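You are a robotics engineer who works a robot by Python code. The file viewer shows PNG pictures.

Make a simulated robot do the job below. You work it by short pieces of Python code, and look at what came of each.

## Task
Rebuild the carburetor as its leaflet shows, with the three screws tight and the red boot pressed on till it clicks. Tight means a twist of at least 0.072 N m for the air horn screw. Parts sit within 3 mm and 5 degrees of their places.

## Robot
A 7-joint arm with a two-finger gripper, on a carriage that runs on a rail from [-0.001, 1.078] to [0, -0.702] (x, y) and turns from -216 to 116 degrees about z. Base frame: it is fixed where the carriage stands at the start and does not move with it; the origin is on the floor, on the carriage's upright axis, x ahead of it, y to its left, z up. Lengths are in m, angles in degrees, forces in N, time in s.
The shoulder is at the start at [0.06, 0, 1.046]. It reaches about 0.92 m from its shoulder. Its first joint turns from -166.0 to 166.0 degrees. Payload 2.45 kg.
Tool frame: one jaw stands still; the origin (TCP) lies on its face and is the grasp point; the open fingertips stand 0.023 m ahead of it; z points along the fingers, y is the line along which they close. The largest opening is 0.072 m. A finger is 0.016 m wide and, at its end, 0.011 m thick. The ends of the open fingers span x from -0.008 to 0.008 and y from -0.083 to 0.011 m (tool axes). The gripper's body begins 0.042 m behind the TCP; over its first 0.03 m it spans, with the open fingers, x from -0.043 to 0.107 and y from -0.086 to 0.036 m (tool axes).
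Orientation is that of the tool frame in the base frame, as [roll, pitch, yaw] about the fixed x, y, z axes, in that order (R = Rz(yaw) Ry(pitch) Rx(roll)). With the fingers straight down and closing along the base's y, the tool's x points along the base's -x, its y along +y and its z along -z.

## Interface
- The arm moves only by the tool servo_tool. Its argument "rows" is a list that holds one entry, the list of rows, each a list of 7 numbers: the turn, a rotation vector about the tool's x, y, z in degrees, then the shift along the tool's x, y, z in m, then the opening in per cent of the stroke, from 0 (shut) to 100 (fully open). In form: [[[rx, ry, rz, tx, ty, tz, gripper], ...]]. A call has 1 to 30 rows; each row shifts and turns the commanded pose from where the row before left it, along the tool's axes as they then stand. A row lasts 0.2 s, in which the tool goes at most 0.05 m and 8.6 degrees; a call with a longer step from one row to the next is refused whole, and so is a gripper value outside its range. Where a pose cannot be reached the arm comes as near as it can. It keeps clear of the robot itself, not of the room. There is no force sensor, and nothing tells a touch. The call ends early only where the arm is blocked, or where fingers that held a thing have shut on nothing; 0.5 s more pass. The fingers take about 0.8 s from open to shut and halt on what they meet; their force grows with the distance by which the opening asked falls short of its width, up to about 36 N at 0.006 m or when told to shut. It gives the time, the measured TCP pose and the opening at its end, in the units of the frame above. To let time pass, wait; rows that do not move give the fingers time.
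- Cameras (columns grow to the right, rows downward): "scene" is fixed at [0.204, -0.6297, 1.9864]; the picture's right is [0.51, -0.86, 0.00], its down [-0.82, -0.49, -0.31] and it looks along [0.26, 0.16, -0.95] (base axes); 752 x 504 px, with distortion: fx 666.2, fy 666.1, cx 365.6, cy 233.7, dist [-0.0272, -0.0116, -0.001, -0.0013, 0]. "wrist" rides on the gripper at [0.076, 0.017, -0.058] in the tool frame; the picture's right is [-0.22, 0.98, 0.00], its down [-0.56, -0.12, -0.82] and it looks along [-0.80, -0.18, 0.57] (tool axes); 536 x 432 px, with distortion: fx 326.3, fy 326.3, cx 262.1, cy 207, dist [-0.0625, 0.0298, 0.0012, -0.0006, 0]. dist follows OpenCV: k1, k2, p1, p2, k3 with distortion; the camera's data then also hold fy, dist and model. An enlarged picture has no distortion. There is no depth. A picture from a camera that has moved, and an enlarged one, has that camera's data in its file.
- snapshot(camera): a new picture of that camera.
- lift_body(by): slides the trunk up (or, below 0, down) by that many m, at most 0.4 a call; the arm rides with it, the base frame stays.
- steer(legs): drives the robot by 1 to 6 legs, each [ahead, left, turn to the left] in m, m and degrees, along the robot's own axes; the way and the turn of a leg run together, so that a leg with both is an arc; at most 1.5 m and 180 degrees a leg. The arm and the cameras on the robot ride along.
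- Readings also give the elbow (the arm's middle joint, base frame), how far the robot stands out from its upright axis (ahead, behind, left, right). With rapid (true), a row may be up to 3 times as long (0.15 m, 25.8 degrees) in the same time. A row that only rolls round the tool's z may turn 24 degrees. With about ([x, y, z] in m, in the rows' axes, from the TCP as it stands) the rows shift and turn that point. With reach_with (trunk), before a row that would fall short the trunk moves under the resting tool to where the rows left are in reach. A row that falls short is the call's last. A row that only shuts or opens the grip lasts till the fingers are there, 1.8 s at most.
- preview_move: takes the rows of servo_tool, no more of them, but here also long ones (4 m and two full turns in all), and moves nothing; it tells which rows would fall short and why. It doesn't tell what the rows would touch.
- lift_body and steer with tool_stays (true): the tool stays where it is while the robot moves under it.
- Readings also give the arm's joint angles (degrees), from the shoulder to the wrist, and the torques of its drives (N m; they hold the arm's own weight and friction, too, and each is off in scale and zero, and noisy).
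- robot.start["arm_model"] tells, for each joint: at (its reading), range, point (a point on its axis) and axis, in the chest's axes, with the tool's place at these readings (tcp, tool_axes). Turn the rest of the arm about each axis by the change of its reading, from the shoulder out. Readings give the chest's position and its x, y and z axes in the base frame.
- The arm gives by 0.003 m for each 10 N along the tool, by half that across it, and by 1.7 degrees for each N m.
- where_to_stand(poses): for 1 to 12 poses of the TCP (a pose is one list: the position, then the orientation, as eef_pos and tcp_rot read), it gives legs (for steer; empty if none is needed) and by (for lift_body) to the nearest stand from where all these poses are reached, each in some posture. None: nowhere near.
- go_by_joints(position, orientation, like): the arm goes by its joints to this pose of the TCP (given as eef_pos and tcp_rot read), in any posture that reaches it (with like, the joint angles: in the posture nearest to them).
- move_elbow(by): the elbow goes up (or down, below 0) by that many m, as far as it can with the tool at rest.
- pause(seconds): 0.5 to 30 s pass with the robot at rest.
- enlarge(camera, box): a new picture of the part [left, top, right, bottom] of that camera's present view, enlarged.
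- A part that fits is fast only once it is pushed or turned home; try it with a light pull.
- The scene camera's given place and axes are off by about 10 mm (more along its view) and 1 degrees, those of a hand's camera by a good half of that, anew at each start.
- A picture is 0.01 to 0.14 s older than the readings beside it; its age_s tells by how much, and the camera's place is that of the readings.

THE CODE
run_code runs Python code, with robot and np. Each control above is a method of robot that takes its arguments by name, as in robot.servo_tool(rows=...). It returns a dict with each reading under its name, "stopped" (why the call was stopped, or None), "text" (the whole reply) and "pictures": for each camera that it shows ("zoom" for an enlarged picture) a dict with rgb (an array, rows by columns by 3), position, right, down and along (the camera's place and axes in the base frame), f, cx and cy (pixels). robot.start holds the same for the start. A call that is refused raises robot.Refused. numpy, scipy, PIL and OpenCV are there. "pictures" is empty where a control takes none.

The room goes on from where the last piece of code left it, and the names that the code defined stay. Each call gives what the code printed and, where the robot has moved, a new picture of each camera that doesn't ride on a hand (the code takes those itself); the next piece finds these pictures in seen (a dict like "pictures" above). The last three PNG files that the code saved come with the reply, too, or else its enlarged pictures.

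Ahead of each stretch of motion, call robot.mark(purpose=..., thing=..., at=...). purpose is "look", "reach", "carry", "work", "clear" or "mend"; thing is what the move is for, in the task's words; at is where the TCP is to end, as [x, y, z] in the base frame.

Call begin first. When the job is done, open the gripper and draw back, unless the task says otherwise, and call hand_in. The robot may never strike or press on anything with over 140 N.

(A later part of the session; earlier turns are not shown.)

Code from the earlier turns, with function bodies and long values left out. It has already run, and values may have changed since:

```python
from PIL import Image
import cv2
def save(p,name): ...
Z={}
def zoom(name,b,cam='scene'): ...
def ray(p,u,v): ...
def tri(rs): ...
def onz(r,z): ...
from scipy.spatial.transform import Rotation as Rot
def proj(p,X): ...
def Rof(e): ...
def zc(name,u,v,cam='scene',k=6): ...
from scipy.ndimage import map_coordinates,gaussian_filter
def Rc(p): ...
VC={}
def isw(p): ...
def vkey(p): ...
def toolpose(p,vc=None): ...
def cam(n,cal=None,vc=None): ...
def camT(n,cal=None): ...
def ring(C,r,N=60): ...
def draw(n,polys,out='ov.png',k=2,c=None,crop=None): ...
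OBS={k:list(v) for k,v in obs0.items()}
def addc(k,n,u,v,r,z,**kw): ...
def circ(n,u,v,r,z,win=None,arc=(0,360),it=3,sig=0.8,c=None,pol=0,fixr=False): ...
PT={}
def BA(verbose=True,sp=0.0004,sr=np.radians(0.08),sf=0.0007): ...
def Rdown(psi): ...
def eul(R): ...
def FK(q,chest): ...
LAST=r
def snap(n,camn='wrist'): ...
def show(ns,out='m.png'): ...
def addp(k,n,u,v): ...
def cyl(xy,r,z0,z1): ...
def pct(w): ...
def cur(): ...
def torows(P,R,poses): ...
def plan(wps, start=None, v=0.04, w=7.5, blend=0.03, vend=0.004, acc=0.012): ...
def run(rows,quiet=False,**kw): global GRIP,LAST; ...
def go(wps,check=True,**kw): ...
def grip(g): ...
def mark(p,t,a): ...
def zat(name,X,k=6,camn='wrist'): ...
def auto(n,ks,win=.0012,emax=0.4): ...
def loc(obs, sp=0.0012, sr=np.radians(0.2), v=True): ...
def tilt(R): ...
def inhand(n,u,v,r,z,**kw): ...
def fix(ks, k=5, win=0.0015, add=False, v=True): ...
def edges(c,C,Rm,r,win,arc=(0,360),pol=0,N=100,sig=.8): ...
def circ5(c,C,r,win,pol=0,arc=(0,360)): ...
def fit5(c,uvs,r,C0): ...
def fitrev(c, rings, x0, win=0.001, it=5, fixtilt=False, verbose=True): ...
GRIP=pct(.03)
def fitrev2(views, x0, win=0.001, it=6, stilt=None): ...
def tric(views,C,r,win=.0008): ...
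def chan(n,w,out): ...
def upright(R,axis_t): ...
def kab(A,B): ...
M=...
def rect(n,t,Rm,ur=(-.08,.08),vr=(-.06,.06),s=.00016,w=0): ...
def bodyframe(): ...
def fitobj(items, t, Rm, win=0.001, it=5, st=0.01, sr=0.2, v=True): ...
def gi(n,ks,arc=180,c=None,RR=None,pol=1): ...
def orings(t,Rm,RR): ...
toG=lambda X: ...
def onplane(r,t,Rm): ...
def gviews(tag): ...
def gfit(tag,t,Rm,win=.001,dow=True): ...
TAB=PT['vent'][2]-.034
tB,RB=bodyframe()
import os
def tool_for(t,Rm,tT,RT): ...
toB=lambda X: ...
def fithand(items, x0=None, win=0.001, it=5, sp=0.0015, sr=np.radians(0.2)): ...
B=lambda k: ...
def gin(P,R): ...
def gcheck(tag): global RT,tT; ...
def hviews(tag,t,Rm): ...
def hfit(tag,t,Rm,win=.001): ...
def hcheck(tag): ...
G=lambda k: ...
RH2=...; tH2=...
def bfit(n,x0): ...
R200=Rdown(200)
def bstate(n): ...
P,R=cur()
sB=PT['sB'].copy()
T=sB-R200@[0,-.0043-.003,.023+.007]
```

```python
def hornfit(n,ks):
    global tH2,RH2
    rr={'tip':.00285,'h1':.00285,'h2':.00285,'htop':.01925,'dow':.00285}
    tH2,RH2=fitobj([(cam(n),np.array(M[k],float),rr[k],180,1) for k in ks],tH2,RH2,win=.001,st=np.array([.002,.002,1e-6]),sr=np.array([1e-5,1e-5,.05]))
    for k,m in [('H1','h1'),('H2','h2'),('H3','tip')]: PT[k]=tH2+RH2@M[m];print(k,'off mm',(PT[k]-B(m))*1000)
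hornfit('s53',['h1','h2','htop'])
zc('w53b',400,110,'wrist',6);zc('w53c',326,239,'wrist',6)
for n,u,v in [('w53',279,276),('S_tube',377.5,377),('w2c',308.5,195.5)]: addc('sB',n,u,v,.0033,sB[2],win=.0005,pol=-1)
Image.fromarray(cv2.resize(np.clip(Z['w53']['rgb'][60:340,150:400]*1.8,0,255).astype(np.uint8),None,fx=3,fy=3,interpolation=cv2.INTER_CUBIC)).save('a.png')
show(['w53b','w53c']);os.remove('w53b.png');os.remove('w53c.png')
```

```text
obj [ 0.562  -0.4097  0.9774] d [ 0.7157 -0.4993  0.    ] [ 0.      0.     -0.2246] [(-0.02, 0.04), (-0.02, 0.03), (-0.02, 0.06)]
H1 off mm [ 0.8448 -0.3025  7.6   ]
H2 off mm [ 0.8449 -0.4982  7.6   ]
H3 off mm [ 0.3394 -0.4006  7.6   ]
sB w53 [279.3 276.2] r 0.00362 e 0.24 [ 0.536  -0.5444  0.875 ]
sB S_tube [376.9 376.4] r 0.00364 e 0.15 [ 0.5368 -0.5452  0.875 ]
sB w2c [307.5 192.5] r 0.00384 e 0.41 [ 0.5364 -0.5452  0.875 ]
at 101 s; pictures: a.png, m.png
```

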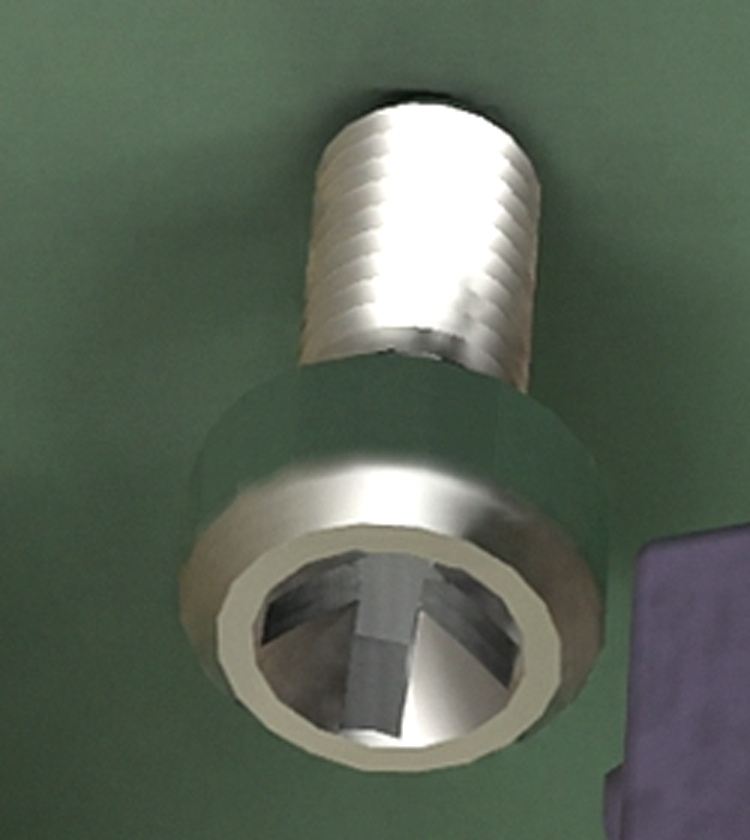

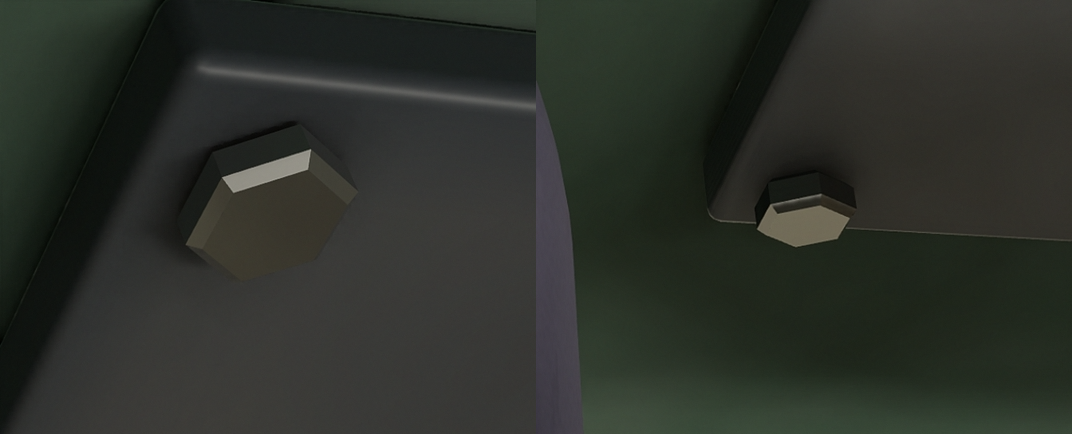

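```python
b2,_=tri([ray(cam(n),u,v) for n,u,v in OBS['bolt2']]);print(b2,PT['bolt2'])
P,R=loc([('w53b',274,225.7,PT['bolt2']),('w53c',271.5,226,PT['bolt3'])])
for it in range(3):
    sB,e=tri([ray(cam('w53'),279.3,276.2),ray(cam('S_tube'),376.9,376.4)]);print(sB,e,sB[2]-TAB)
    P,R=loc([('w53b',274,225.7,PT['bolt2']),('w53c',271.5,226,PT['bolt3']),('w53',279.3,276.2,onz(ray(cam('S_tube'),376.9,376.4),sB[2]))])
print(R.T@(sB-P))
print(circ('w53',279.3,276.2,.0036,sB[2],win=.0003,pol=-1)[1],circ('w53',279.3,276.2,.0028,sB[2],win=.0003)[1])
SC=[(0,.0036),(.0009,.0045),(.004,.0045),(sB[2]-TAB-.0003,.0025)]
Z['tmp']=dict(Z['w53']);Z['tmp']['rgb']=np.clip(Z['w53']['rgb']*1.8,0,255).astype(np.uint8)
draw('tmp',[ring(sB-[0,0,h],r) for h,r in SC],'a.png',k=3,crop=(150,60,400,340))
```

```text
[ 0.5143 -0.4836  0.8721] [ 0.5143 -0.4835  0.8719]
loc [ 0.4562 -0.8329  0.314 ] [-0.005   0.0245 -0.1148] res 0.15
[ 0.5368 -0.5452  0.8749] [np.float64(4.155679952435802e-06), np.float64(4.155679952384562e-06)] 0.014980592649732838
loc [ 0.4616 -0.8238  0.3075] [-0.0085  0.0213 -0.1168] res 0.16
[ 0.5368 -0.5452  0.8749] [np.float64(5.25185711236391e-07), np.float64(5.25185711530537e-07)] 0.014979469741056683
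loc [ 0.4615 -0.8239  0.3068] [-0.0081  0.0212 -0.1169] res 0.16
[ 0.5368 -0.5452  0.8749] [np.float64(5.057224507577508e-07), np.float64(5.057224505794256e-07)] 0.014978519763493625
loc [ 0.4615 -0.824   0.3063] [-0.0078  0.0211 -0.117 ] res 0.16
[-0.0007 -0.0072  0.0304]
0.003638367105449037 0.0028724595945782807
at 101 s; pictures: a.png
```

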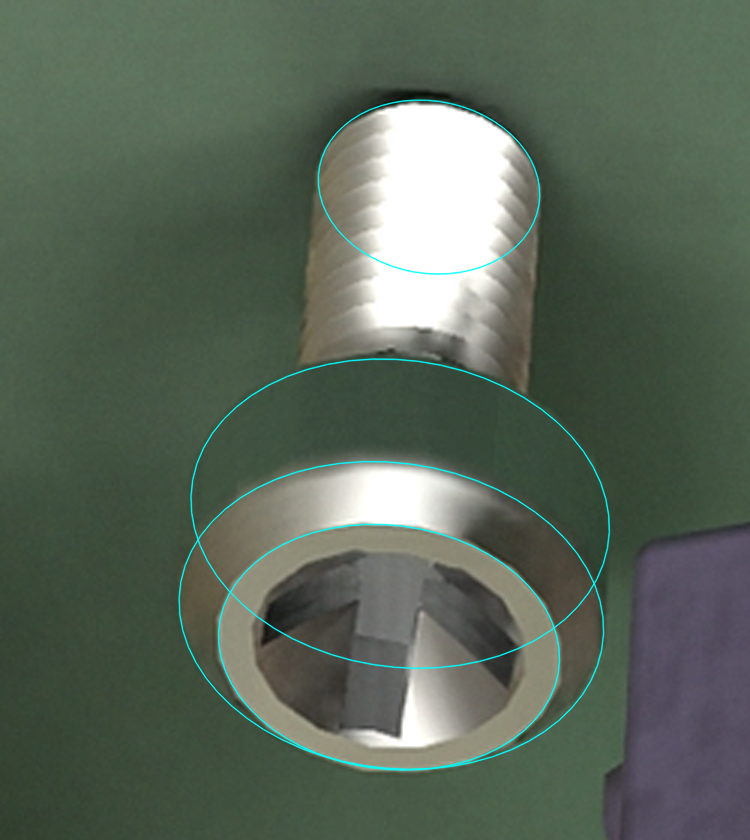

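```python
PT['sB']=sB
def sfit(n,X0,win=.002,k=6,arc=(90,400),v=True):
    # screw's top ring in the tool frame, at the given height
    p=robot.snapshot(camera='wrist')['pictures']['wrist'];zc(n,*proj(camT(p),np.array(X0)+[0,0,.005])[0],'wrist',k);c=camT(n)
    img=gaussian_filter(c['rgb'].astype(float),(1,1,0));best=(1e9,None);a=np.radians(np.linspace(*arc,40));e=np.c_[np.cos(a),np.sin(a),0*a]
    gy,gx=np.gradient(img,axis=(0,1));gm=np.sqrt((gx**2+gy**2).sum(2))**.5
    def sm(X,r): uv=proj(c,X+e*r);return map_coordinates(gm,[uv[:,1],uv[:,0]],order=1).mean()
    for dx in np.arange(-win,win,.00008):
        for dy in np.arange(-win,win,.00008):
            X=np.array(X0)+[dx,dy,0];s_=2*sm(X,.00325)-sm(X,.00364)-sm(X,.00287)
            if s_<best[0]: best=(s_,X)
    uv,rr,e_,C=circ(n,*proj(c,best[1])[0],.00364,X0[2],win=.0002,c=c,arc=arc)
    if v: print(n,'top in tool',C*1000,'r %.3f e %.2f'%(rr*1000,e_))
    return C
T=sB-R200@[0,-.0045-.0009,.0167];mark('reach','screw',T)
go([(T+R200@[0,.0008,-.006],R200,None,.006),(T,R200,pct(.015),.004)],vend=.002)
X=sfit('w54',[0,-.0054,.0167]);print(cur()[0]-T)
```

```text
3 rows t 102.0 [0.5345, -0.5404, 0.8909] [-180.0, -0.1, -160.0] open 0.0145 q [27.8, 42.2, 10.6, 105.5, -22.9, 39.0, -39.0] tau [0.99, -23.41, 0.95, -6.19, -0.19, 0.04, 0.05]
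w54 top in tool [ 0.7026 -5.4829 16.7   ] r 3.656 e 0.20
[ 0.0013 -0.0001  0.0009]
at 102 s; pictures: scene, w54.png
```

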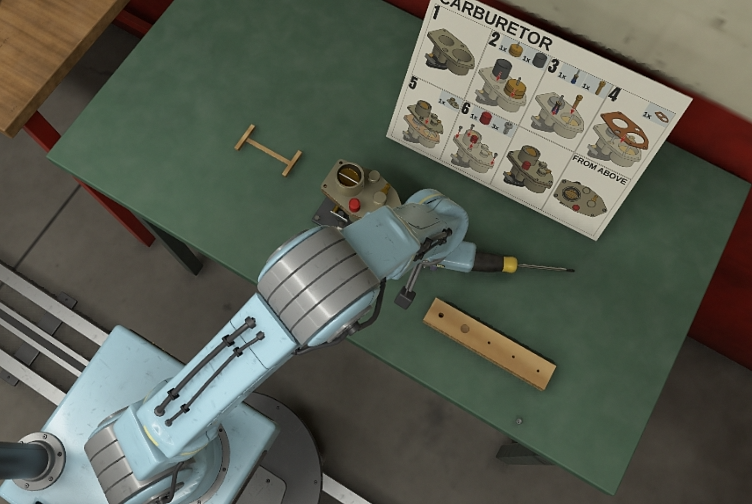

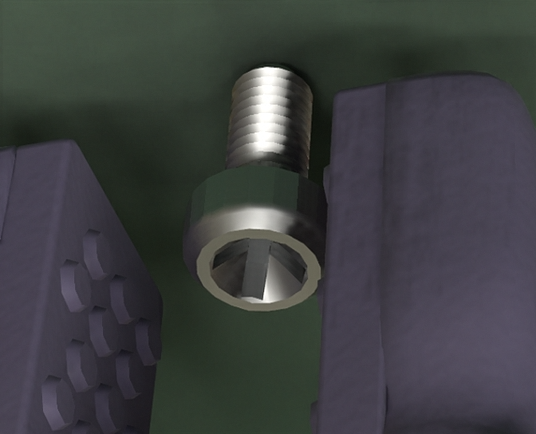

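```python
run([[0,0,0,0,-.0009,0,GRIP],[0,0,0,0,0,0,pct(.012)],[0,0,0,0,0,0,pct(.0055)]])
X=sfit('w55',[0.0005,-.0042,.0167])
def sdraw(n,X,tl=(0,0),out='a.png'):
    Rm=Rot.from_rotvec([*tl,0]).as_matrix();Z['tmp']=dict(Z[n]);Z['tmp']['rgb']=np.clip(Z[n]['rgb']*1.5,0,255).astype(np.uint8)
    draw('tmp',[ring([0,0,h],r)@Rm.T+X for h,r in SC],out,k=2,c=camT('tmp'),crop=(100,20,440,380))
sdraw('w55',X)
```

```text
3 rows t 102.8 [0.5344, -0.5405, 0.8912] [-180.0, 0.0, -160.0] open 0.0083 q [27.8, 42.1, 10.6, 105.5, -22.9, 38.9, -39.0] tau [0.66, -22.67, 0.9, -6.12, -0.2, 0.18, 0.08]
w55 top in tool [-0.0716 -4.2692 16.7   ] r 3.632 e 0.33
at 103 s; pictures: scene, w55.png, a.png
```

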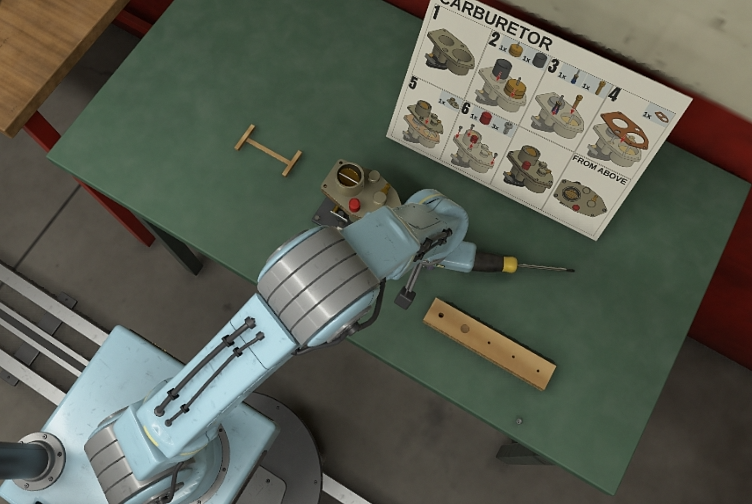

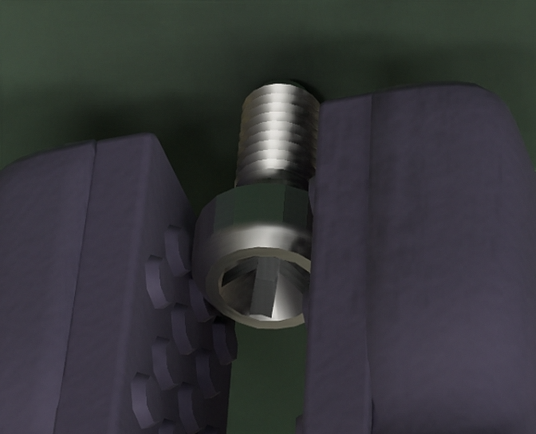

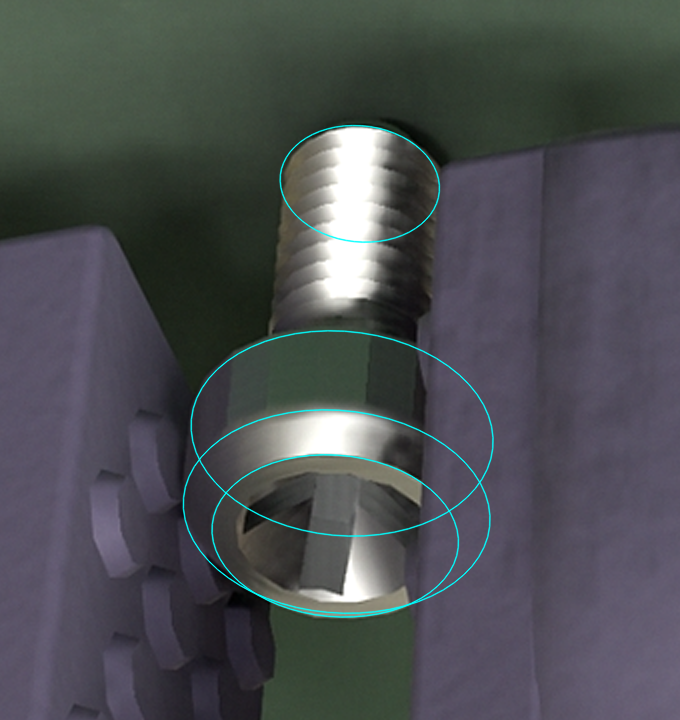

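```python
P,R=cur();R190=Rdown(190);T=PT['H3']+[0,0,.003+.015]-R200@X;mark('carry','screw',T-[0,0,.0106])
go([(P+[0,0,.006],None,None,.003)])
X2=sfit('w56',X,win=.001);assert np.linalg.norm(X2-X)<.0005
go([([P[0],P[1],T[2]-.005],R200,None),(T+[-.006,-.016,.016],R200,None),(T+[0,0,.008],R200,None),(T,R200,None)],blend=.04,v=.028,acc=.007)
X=sfit('w57',X2,win=.001);snap('W57');zc('s57',385,205);
```

```text
2 rows t 103.6 [0.534, -0.5416, 0.8974] [-180.0, -0.1, -160.0] open 0.0078 q [28.0, 41.5, 10.7, 105.4, -23.0, 39.8, -39.6] tau [0.82, -23.23, 1.23, -5.89, -0.15, 0.16, 0.03]
w56 top in tool [-0.0773 -3.9661 16.7   ] r 3.631 e 0.37
10 rows t 105.9 [0.5594, -0.472, 1.0116] [-180.0, -0.1, -160.0] open 0.0078 q [21.3, 31.5, 13.3, 100.0, -24.6, 58.0, -39.4] tau [1.23, -21.78, 1.0, -7.46, -0.1, 0.07, 0.03]
w57 top in tool [-0.0821 -3.9644 16.7   ] r 3.642 e 0.40
at 106 s; pictures: scene, w57.png, W57.png, s57.png
```

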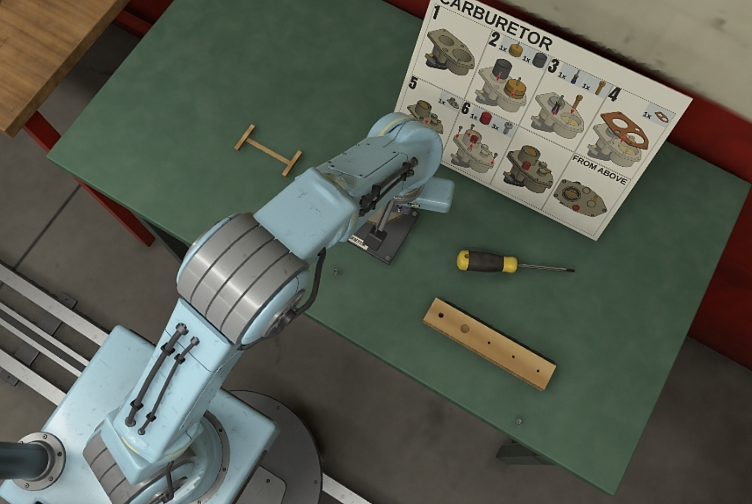

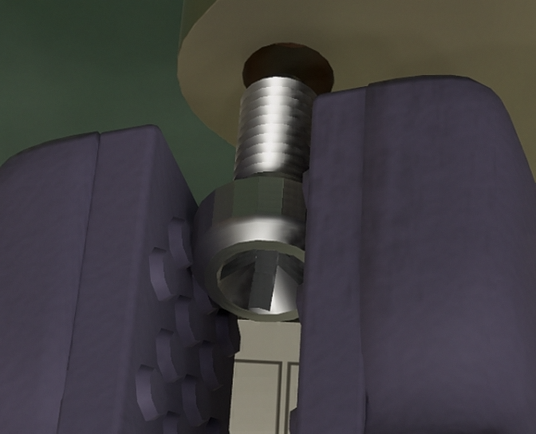

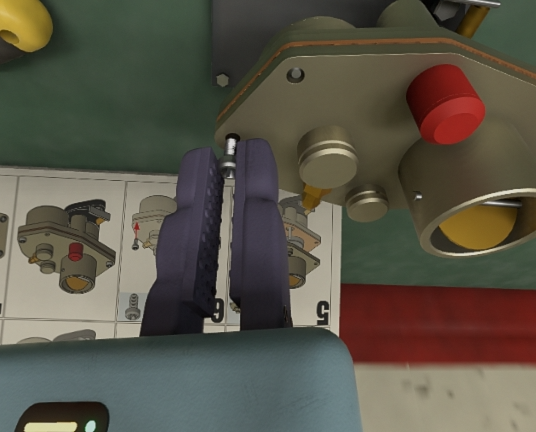

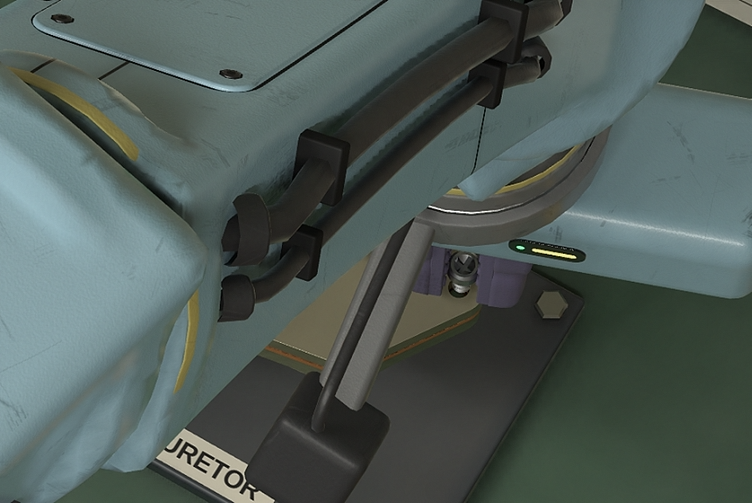

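```python
Hh=lambda k:tH2+RH2@np.array(M[k],float)
M['btop']=[0,-.031,.020];uv,rr,e,C=circ('s53',*proj(cam('s53'),Hh('btop'))[0],.006,Hh('btop')[2],win=.0008);print(rr,e,(C-Hh('btop'))*1000);M['btop']=RH2.T@(C-tH2)
zat('w57b',Hh('dow'),6);zat('w57c',Hh('btop'),5)
P,R=loc([('W57',295.5,75.5,Hh('dow')),('w57',288,74,PT['H3'])])
I3=np.eye(3)
items=[('w57',PT['H3'],RB,.00287,(130,290),1),('w57b',Hh('dow'),RB,.00287,(0,360),1),('w57c',Hh('btop'),RB,.006,(0,360),0),('s57',X,I3,.00287,(0,360),1)]
P,R=fithand(items,VC[vkey(Z['w57'])],win=.0005);print(P,tilt(R));S=P+R@X;tip=P+R@(X+[0,0,.015]);print('tip-H3',(tip-PT['H3'])*1000,'tip-body hole',(tip-B('h3'))*1000)
pl=[ring(S-[0,0,h],r) for h,r in SC]+[ring(PT['H3'],.00287)]
draw('w57',pl,'a.png',crop=(150,20,400,340));draw('s57',[pl[0],pl[-2],pl[-1]],'b.png',k=10,crop=(435,240,490,305));os.remove('w57b.png');os.remove('w57c.png')
# finger profile
for u,v in [(290,40),(303,100),(304,145),(318,200),(328,280),(330,370)]:
    o,d=ray(camT('f0'),u,v);print([np.round((o+d*(x-o[0])/d[0])*1000,1) for x in (.006,-.006)])
for u,v in [(171,35),(229,85),(20,365),(112,385)]:
    o,d=ray(camT('f1'),u,v);print(np.round((o+d*(-.0725-o[1])/d[1])*1000,1))
```

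```text
0.00599758818348157 0.0710668084935806 [0.1248 0.0579 0.    ]
loc [ 1.3011 -0.6996  0.5848] [-0.0199 -0.0317  0.0515] res 0.39
hand [ 1.4634 -0.6331  0.1147] [-0.0739 -0.1441 -0.0178] [(0.01, 0.02), (0.02, 0.02), (-0.0, 0.01), (0.26, 0.33)]
[ 0.5616 -0.4704  1.0102] [  -0.0337   -0.1009 -159.9293]
tip-H3 [ 1.1176 -0.4748  1.1221] tip-body hole [ 1.4571 -0.8753  8.7221]
[array([ 6. , 12.4, 20.6]), array([-6. , 10.3, 33.2])]
[array([ 6. , 14.2,  7.1]), array([-6. , 12.3, 17.6])]
[array([ 6. , 14. , -1.5]), array([-6. , 12.1,  7.5])]
[array([  6. ,  15.6, -11.3]), array([-6. , 14. , -3.7])]
[array([  6. ,  16.3, -23.4]), array([ -6. ,  14.8, -17.7])]
[array([  6. ,  15.9, -34.8]), array([ -6. ,  14.3, -30.9])]
[  7.5 -72.5  23.2]
[ -7.3 -72.5  23.3]
[  6.7 -72.5 -32. ]
[ -7.6 -72.5 -31. ]
at 106 s; pictures: a.png, b.png
```

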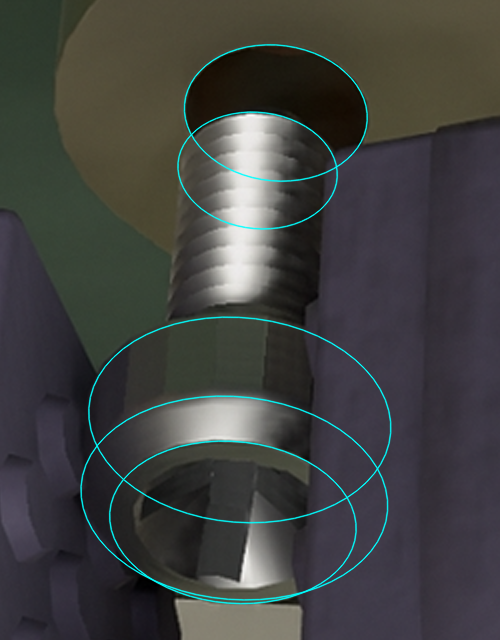

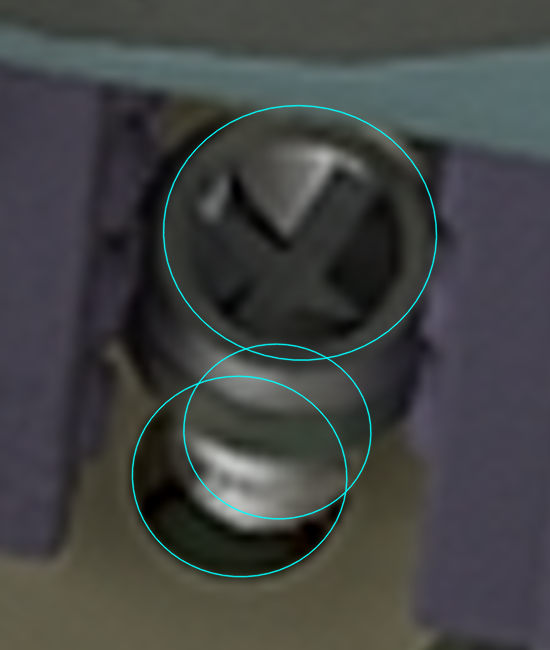

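```python
d1=np.array([-.00085,.00045,0]);d2=d1+[-.0003,.00035,0];T=P+d2+[0,0,-.0092];mark('carry','screw',T)
go([(P+d1+[0,0,-.0002],None,None,.001),(P+d1+[0,0,-.004],None,None,.002),(T,None,None,.002)],vend=.001,blend=.0003)
def hloc(tag,ks=('dow','btop')):
    it=[];obs=[]
    for k in ks:
        n='l'+tag+k;zat(n,Hh(k),6 if k!='htop' else 3);os.remove(n+'.png');r={'btop':.006,'htop':.01925,'fdome':RFD,'tdome':RTD}.get(k,.00287)
        c=cam(n);img=gaussian_filter(c['rgb'].astype(float),(1.5,1.5,0));gy,gx=np.gradient(img,axis=(0,1));gm=np.sqrt((gx**2+gy**2).sum(2))**.5
        rg=ring(Hh(k),r,40);w=.0035 if not obs else .0015;best=(-1,None)
        for dx in np.arange(-w,w,.00015):
            for dy in np.arange(-w,w,.00015):
                uv=proj(c,rg+[dx,dy,0]);s_=map_coordinates(gm,[uv[:,1],uv[:,0]],order=1).mean()
                if s_>best[0]: best=(s_,[dx,dy,0])
        obs.append((n,*proj(c,Hh(k)+best[1])[0],Hh(k)));loc(obs,v=False);it.append((n,Hh(k),RB,r,(0,360),0 if k in('btop','fdome','tdome') else 1))
    return fithand(it,VC[vkey(Z[n])],win=.0004)
RFD=.01;RTD=.009
P,R=hloc('58');X2=sfit('w58',X,win=.001);print(P,T,'head underside over flange',((P+R@X2)[2]-.004-tH2[2])*1000,'off',(P+R@X2-B('h3'))*1000);zc('s58',385,205);
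```

```text
6 rows t 107.5 [0.5582, -0.4696, 1.0025] [-180.0, -0.1, -160.0] open 0.0078 q [21.2, 32.1, 13.1, 100.8, -24.3, 56.3, -38.6] tau [0.69, -22.18, 1.17, -6.8, -0.13, 0.26, 0.05]
hand [ 0.2508  0.0088 -0.5259] [-0.0186 -0.0121  0.0435] [(0.01, 0.01), (-0.0, 0.01)]
w58 top in tool [ 0.1276 -3.8967 16.7   ] r 3.628 e 0.34
[ 0.5608 -0.4695  1.0011] [ 0.5604 -0.4696  1.001 ] head underside over flange 3.0483900878451875 off [ 0.469   0.1095 14.6506]
at 108 s; pictures: scene, w58.png, s58.png
```

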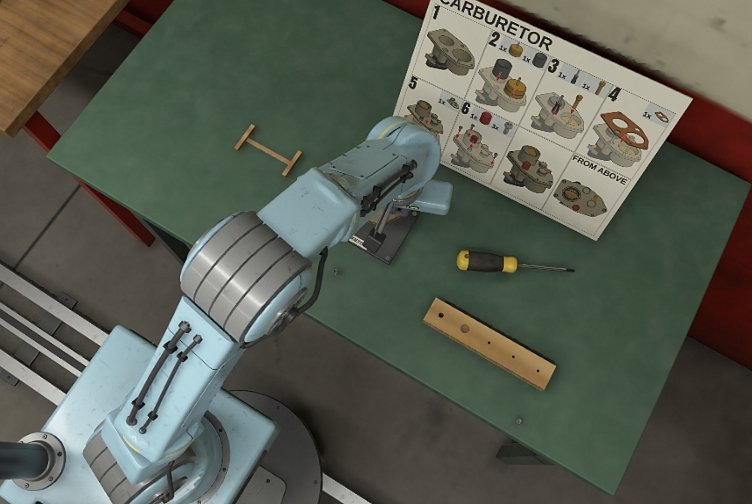

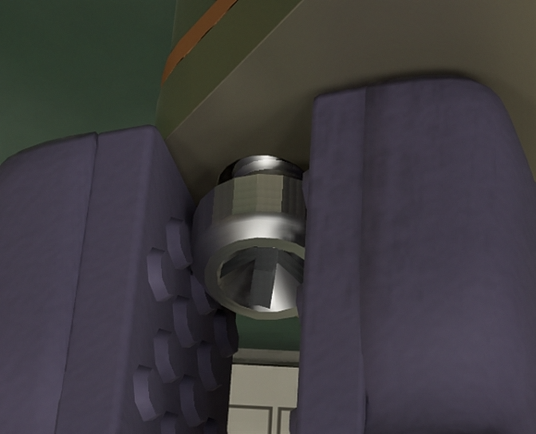

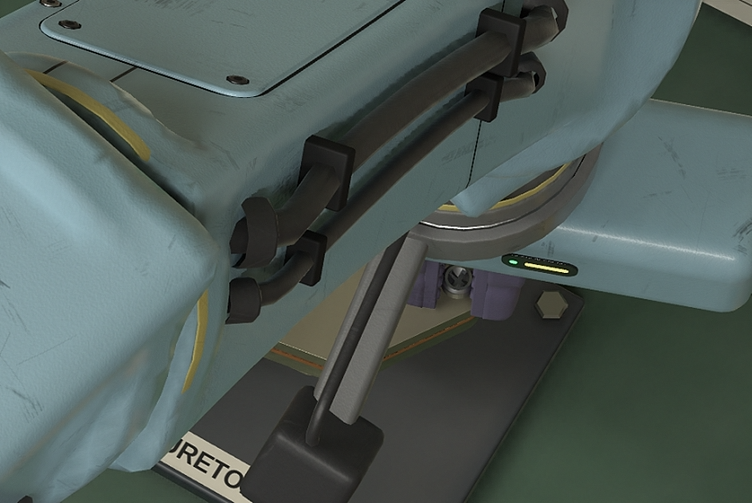

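```python
for k,c0,r0 in [('fdome',[.028,0,.012],.0098),('tdome',[0,.029,.008],.0085)]:
    M[k]=c0;uv,rr,e,C=circ('s44',*proj(cam('s44'),tB+[0,0,.0076]+RB@c0)[0],r0,tB[2]+.0076+c0[2],win=.0006,pol=-1);print(k,rr,e,toB(C))
AB=[float(X2[0]),float(X2[1]),0.0167]
def turn(deg,dz=0,step=20,g=None,ab=None,quiet=False,dxy=None):
    n=int(np.ceil(abs(deg)/step));rows=[[0,0,deg/n,0,0,dz/n,GRIP if g is None else g] for i in range(n)]
    return run(rows,quiet=quiet,about=ab or AB)
mark('work','screw',P+R@AB-Rdown(40)@AB)
try: turn(160,.0004)
except robot.Refused as e:
    print(e);turn(160,0)
print(LAST['text']);snap('W59');X3=sfit('w59',X,win=.001);zc('s59',385,205);
```

```text
fdome 0.009827196763089414 0.13597125321744402 [0.0277 0.0003 0.0196]
tdome 0.008894651223131631 0.37530510106668885 [0.0004 0.0294 0.0156]
8 rows t 109.6 [0.563, -0.4781, 1.0009] [180.0, -0.2, 39.5] open 0.0073 q [-7.0, 34.7, -28.3, 99.9, 4.9, 58.9, 94.4] tau [0.42, -21.4, -2.38, -5.62, 0.03, 0.94, 0.06]
time: 109.6
eef_pos: [0.563, -0.4781, 1.0009]
tcp_rot: [180.0, -0.2, 39.5]
opening: 0.0073
joint angles: [-7.0, 34.7, -28.3, 99.9, 4.9, 58.9, 94.4]
joint torques: [0.42, -21.4, -2.38, -5.62, 0.03, 0.94, 0.06]
elbow: [0.3179, -0.3507, 1.3606]
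joints allow a turn about the tool's z of: [170.0, -320.0]
trunk travel left (down, up): [-0.53, 0.06]
robot x, y, heading: [-0.0009, -0.3704, -0.4]
stands out: [0.662, 0.228, 1.653, 0.547]
chest position: [0.001, -0.3648, 1.0471]
chest axes: [[1.0, 0.0, -0.0003], [0.0, 1.0, 0.0001], [0.0003, -0.0001, 1.0]]
w59 top in tool [ 0.1746 -3.7596 16.7   ] r 3.646 e 0.31
at 110 s; pictures: scene, W59.png, w59.png, s59.png
```

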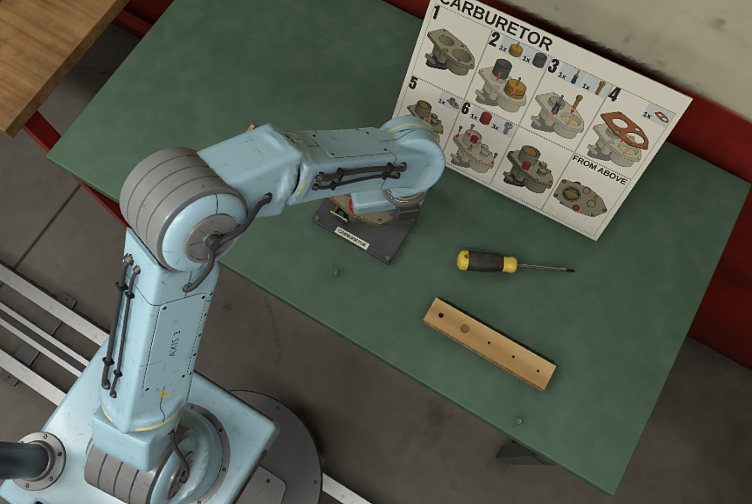

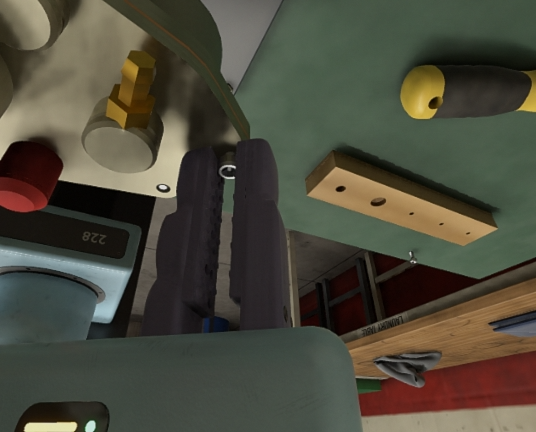

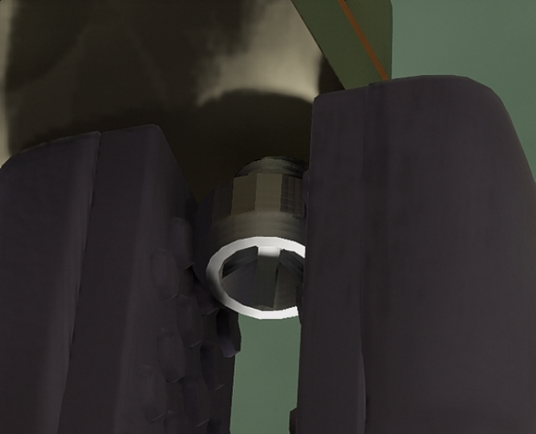

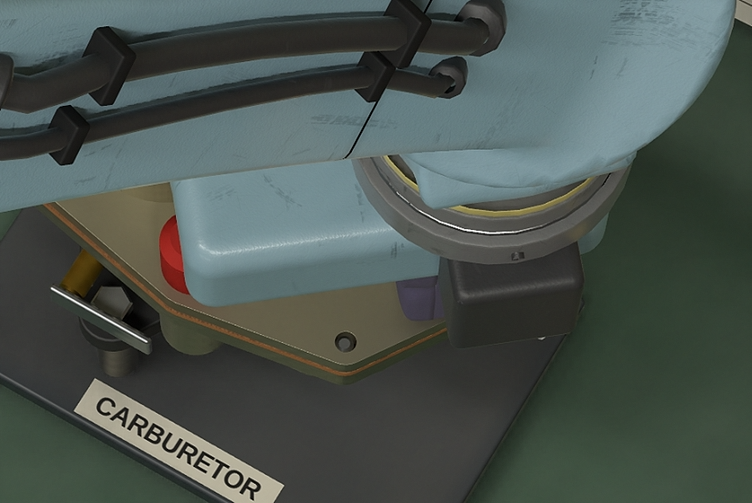

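```python
RFD=.00983;M['fdome']=[.028,0,.012]
print(circ('s59',*proj(cam('s59'),Hh('dow'))[0],.00287,tH2[2],win=.001,pol=1)[3]-B('dow'),Hh('dow')-B('dow'))
P,R=hloc('59',('dow','btop','fdome'));print(P,tilt(R),'head underside over flange',((P+R@X3)[2]-.004-tH2[2])*1000,'off',(P+R@X3-PT['H3'])*1000)
draw('l59fdome',[ring(Hh('fdome'),RFD)],'a.png',k=1);draw('l59btop',[ring(Hh('btop'),.006)],'b.png',k=1)
```

```text
[ 0.0005 -0.0002  0.0076] [ 0.0004 -0.0003  0.0076]
hand [1.0108 0.3081 0.0358] [-0.1945  0.4299 -0.1386] [(0.04, 0.04), (0.02, 0.09), (0.02, 0.09)]
[ 0.5642 -0.4764  1.001 ] [-0.2679 -0.1886 39.4725] head underside over flange 2.9804811252864827 off [-0.0464  0.2125  6.9827]
at 110 s; pictures: a.png, b.png
```

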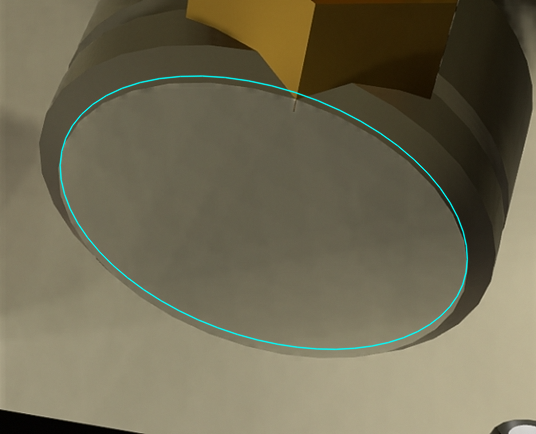

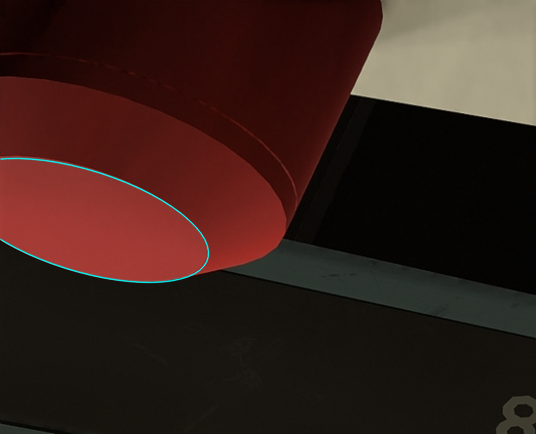

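```python
M['fdome']=[.028,0,.0127]
def windback(deg,dz,gap=.0023,op=.0135):
    y0=AB[1];ab=[AB[0],y0-gap,AB[2]];n=int(np.ceil(deg/22))
    rows=[[0,0,0,0,0,0,pct(op)],[0,0,0,0,gap,-dz,pct(op)]]+[[0,0,-deg/n,0,0,0,pct(op)] for i in range(n)]
    return run(rows,about=ab)
mark('work','screw',PT['H3']+[0,0,.0252]-Rdown(340)@[0,-.0062,0])
windback(300,.0019)
print(LAST['text']);snap('W60');X=sfit('w60',[0,-.0062,.0186],win=.0025);zc('s60',385,205);
```

```text
Traceback (most recent call last):
  File "code94", line 8, in <module>
    windback(300,.0019)
    ~~~~~~~~^^^^^^^^^^^
  File "code94", line 6, in windback
    return run(rows,about=ab)
  File "code17", line 40, in run
    r=robot.servo_tool(rows=[rows[i:i+30]],**kw);LAST=r;GRIP=rows[i:i+30][-1][6];LOG.append({k:v for k,v in r.items() if k!='pictures'})
Refused: row 3 steps farther than a row can; nothing moved
at 110 s; pictures: scene
```

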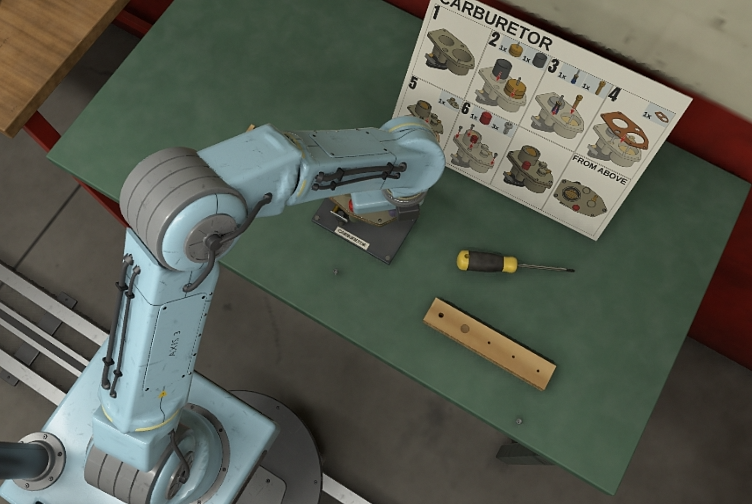

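```python
def windback(deg,dz,gap=.0023,op=.0135):
    y0=AB[1];ab=[AB[0],y0-gap,AB[2]];n=int(np.ceil(deg/17.7))
    rows=[[0,0,0,0,0,0,pct(op)],[0,0,0,0,gap,-dz,pct(op)]]+[[0,0,-deg/n,0,0,0,pct(op)] for i in range(n)]
    return run(rows,about=ab)
windback(300,.0019)
print(LAST['text']);snap('W60');X=sfit('w60',[0,-.0062,.0186],win=.0025);zc('s60',385,205);
```

```text
19 rows t 114.1 [0.5564, -0.4785, 1.002] [-179.9, -0.4, -19.9] open 0.0138 q [43.2, 38.6, 44.8, 101.1, -49.9, 62.9, -161.8] tau [1.06, -20.79, 4.61, -6.58, 0.06, 0.02, 0.01]
time: 114.1
eef_pos: [0.5564, -0.4785, 1.002]
tcp_rot: [-179.9, -0.4, -19.9]
opening: 0.0138
joint angles: [43.2, 38.6, 44.8, 101.1, -49.9, 62.9, -161.8]
joint torques: [1.06, -20.79, 4.61, -6.58, 0.06, 0.02, 0.01]
elbow: [0.2794, -0.5331, 1.3495]
joints allow a turn about the tool's z of: [360.0, -20.0]
trunk travel left (down, up): [-0.53, 0.06]
robot x, y, heading: [-0.0009, -0.3704, -0.4]
stands out: [0.652, 0.228, 1.653, 0.547]
chest position: [0.0006, -0.3647, 1.0476]
chest axes: [[1.0, 0.0, 0.0], [0.0, 1.0, 0.0], [0.0, 0.0, 1.0]]
w60 top in tool [ 0.2691 -5.525  18.6   ] r 3.691 e 0.20
at 114 s; pictures: scene, W60.png, w60.png, s60.png
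```

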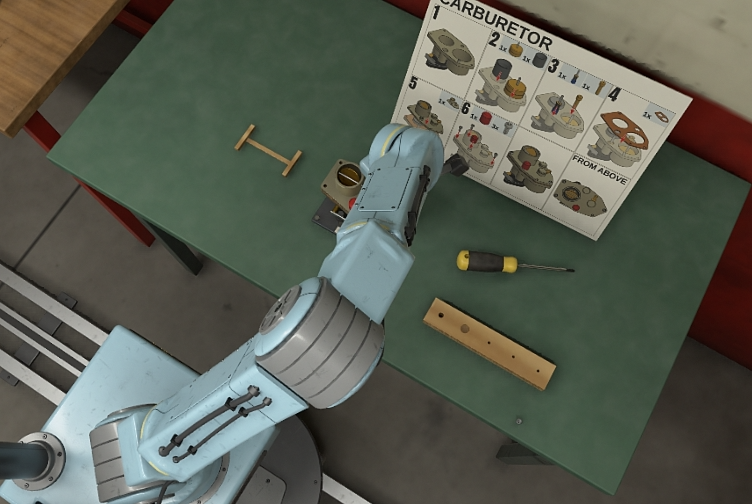

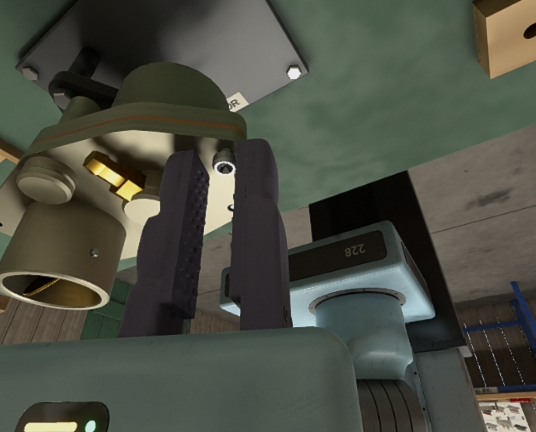

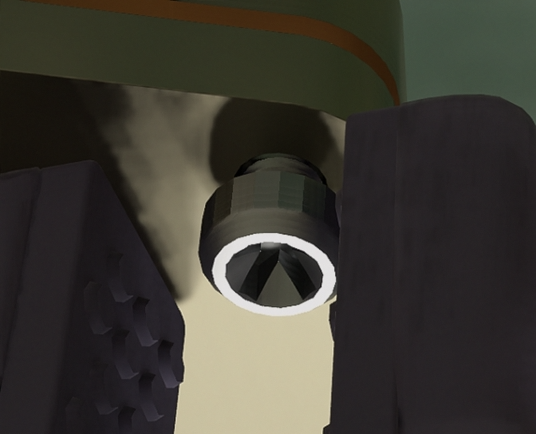

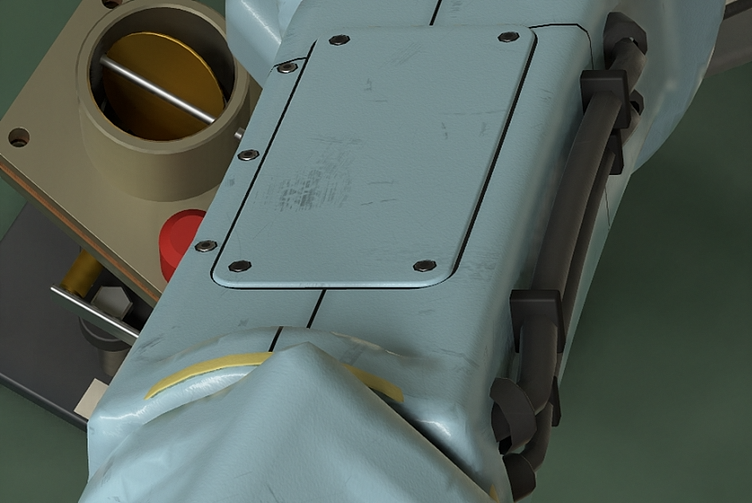

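```python
def onaxis(n,X,hole):
    o,d=ray(cam(n),*proj(camT(n),X)[0]);C=B(hole);s=((C-o)[:2]@d[:2])/(d[:2]@d[:2]);S=o+d*s
    P,R=toolpose(Z[n]);Xt=R.T@(S-P);print('underside over flange %.2f mm'%((S[2]-.004-tH2[2])*1000),'miss',np.round((S-C)[:2]*1000,2),'top in tool',np.round(Xt*1000,2),'tips over flange %.2f'%((P[2]-.023-tH2[2])*1000));return Xt
t,Rm=fitobj([(cam('s60'),np.array(M[k],float),r,180,1) for k,r in [('h1',.00285),('htop',.01925)]]+[(cam('s59'),np.array(M['dow'],float),.00287,180,1)],tH2,RH2,win=.001,st=np.array([.002,.002,1e-6]),sr=np.array([1e-5,1e-5,.05]));tH2,RH2=t,Rm
for k,m in [('H1','h1'),('H2','h2'),('H3','tip')]: PT[k]=tH2+RH2@M[m];print(k,'off mm',(PT[k]-B(m))*1000)
P,R=hloc('60',('htop',));zat('l60b',PT['bolt2'],6);zat('l60c',PT['bolt1'],6)
items=[('l60htop',Hh('htop'),RB,.01925,(-100,100),1),('w60',PT['H3'],RB,.00287,(-90,10),1),('w60',PT['H3'],RB,.007,(-90,-45),0)]
P,R=fithand(items,VC[vkey(Z['w60'])],win=.0007);Xt=onaxis('w60',X,'h3')
draw('w60',[ring(PT['H3'],.00287),ring(PT['H3'],.007),ring(B('h3'),.007)],'a.png',k=1);draw('l60b',[PT['bolt2'][None]],'b.png',k=1);draw('l60htop',[ring(Hh('htop'),.01925)],'c.png',k=1)
```

```text
obj [ 0.5622 -0.4096  0.9774] d [0.1461 0.1411 0.    ] [ 0.      0.     -0.0824] [(-0.03, 0.08), (0.02, 0.07), (-0.04, 0.08)]
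H1 off mm [ 1.0773 -0.1271  7.6001]
H2 off mm [ 1.0772 -0.3918  7.6   ]
H3 off mm [ 0.3934 -0.2592  7.6   ]
hand [ 2.2351 -1.1659 -1.0567] [ 0.3747  0.1047 -0.0687] [(-0.03, 0.13)]
hand [ 1.5086 -0.0416 -1.2409] [ 0.1061  0.2444 -0.0417] [(-0.02, 0.12), (0.0, 0.09), (0.01, 0.07)]
underside over flange 2.26 mm miss [-0.17 -0.19] top in tool [ 1.08 -5.21 17.83] tips over flange 1.07
at 114 s; pictures: a.png, b.png, c.png
```

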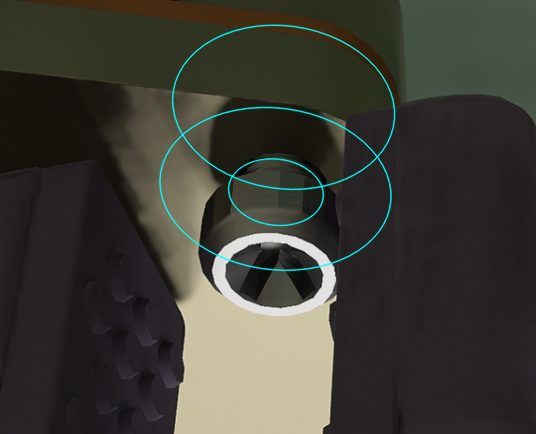

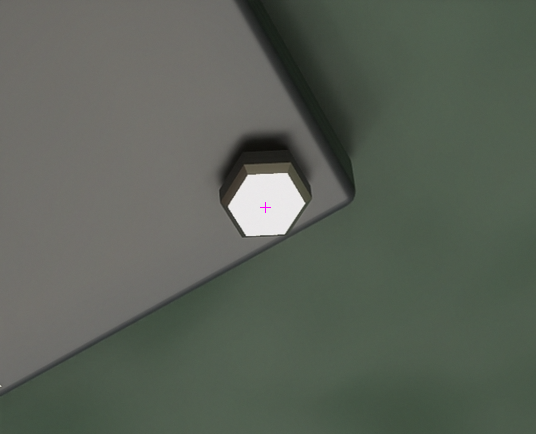

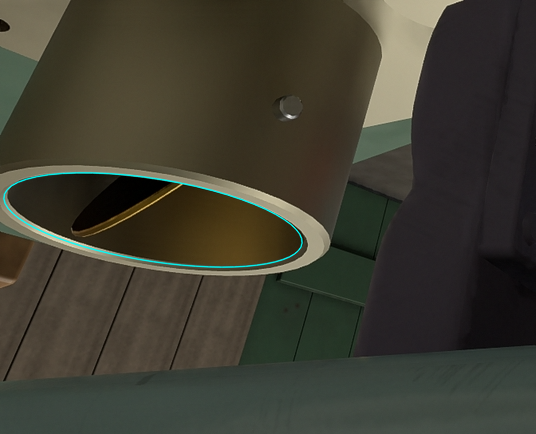

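```python
def hfrom(n,X,v):
    c=camT(n);hs=np.arange(0,.005,.00005);vs=np.array([proj(c,ring(X+[0,0,.004+h],.00287,200))[:,1].min() for h in hs]);return np.interp(-v,-vs,hs)*1000
print(hfrom('w58',X2,155),hfrom('w59',X3,156.5),hfrom('w60',X,153))
Image.fromarray(np.hstack([cv2.resize(np.clip(Z[n]['rgb'][130:260,200:340]*g,0,255).astype(np.uint8),None,fx=3,fy=3,interpolation=cv2.INTER_CUBIC) for n,g in [('w58',2.),('w59',3.),('w60',3.)]])).save('a.png')
P,R=loc([('l60b',266.5,204,PT['bolt2']),('l60htop',*proj(cam('l60htop'),Hh('htop'))[0],Hh('htop')),('w60',*(proj(cam('w60'),PT['H3'])[0]+[3,-6]),PT['H3'])]);onaxis('w60',X,'h3')
```

```text
3.254053004023702 3.0537894317926324 3.3268833880741315
loc [ 1.1868  0.4728 -1.2025] [-0.021   0.2051 -0.0947] res 0.17
underside over flange 2.78 mm miss [-0.07 -0.08] top in tool [ 1.59 -5.02 17.35] tips over flange 1.11
at 114 s; pictures: a.png
```

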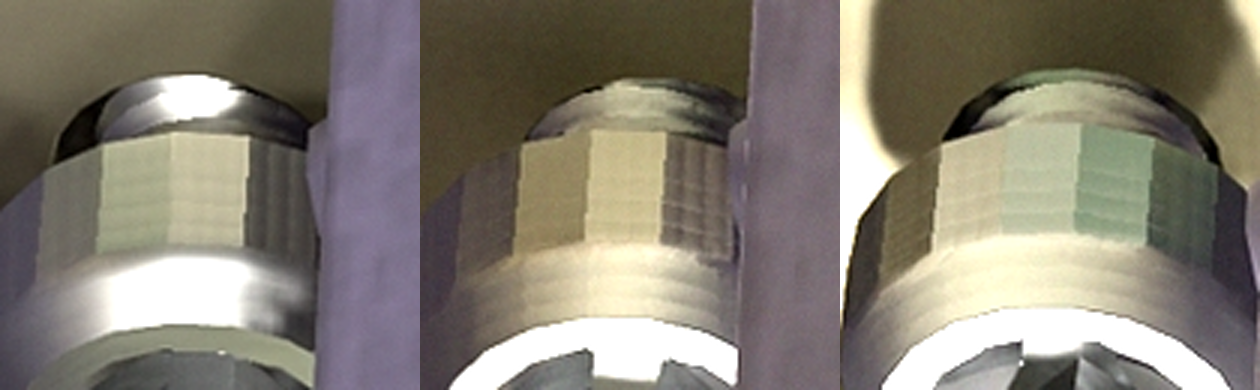

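```python
def regrip(Xt,zt,gr=.005,yc=-.004):
    global AB
    d=[float(Xt[0]),float(Xt[1]-yc),float(Xt[2]-zt)];AB=[0.,yc,float(zt)]
    return [[0,0,0,*d,GRIP],[0,0,0,0,0,0,pct(gr)]]
def stroke(deg,dz,gr=.005,step=20):
    n=int(np.ceil(deg/step));return [[0,0,deg/n,0,0,dz/n,pct(gr)]]*n
rows=regrip(np.array([.0014,-.0051,.01745]),.0184);run(rows,about=AB)
Xa=sfit('w61',AB,win=.0015)
run(stroke(360,.0012),about=AB)
Xb_=sfit('w62',Xa,win=.0015);show(['w61','w62']);os.remove('w61.png');os.remove('w62.png')
```

```text
2 rows t 115.0 [0.5591, -0.4785, 1.004] [-179.7, -0.2, -20.0] open 0.0079 q [42.8, 38.8, 44.7, 100.6, -49.9, 63.5, -162.0] tau [0.88, -21.16, 4.28, -6.78, -0.08, 0.17, 0.02]
w61 top in tool [-0.3217 -3.7727 18.4   ] r 3.642 e 0.32
18 rows t 119.0 [0.5589, -0.4788, 1.0029] [-179.7, 0.2, -20.4] open 0.0079 q [-17.4, 39.2, -45.2, 100.2, 16.0, 64.6, 141.4] tau [3.46, -21.34, -6.34, -7.17, -0.4, -0.53, 0.09]
w62 top in tool [-0.2298 -3.7863 18.4   ] r 3.594 e 0.28
at 119 s; pictures: scene, m.png
```

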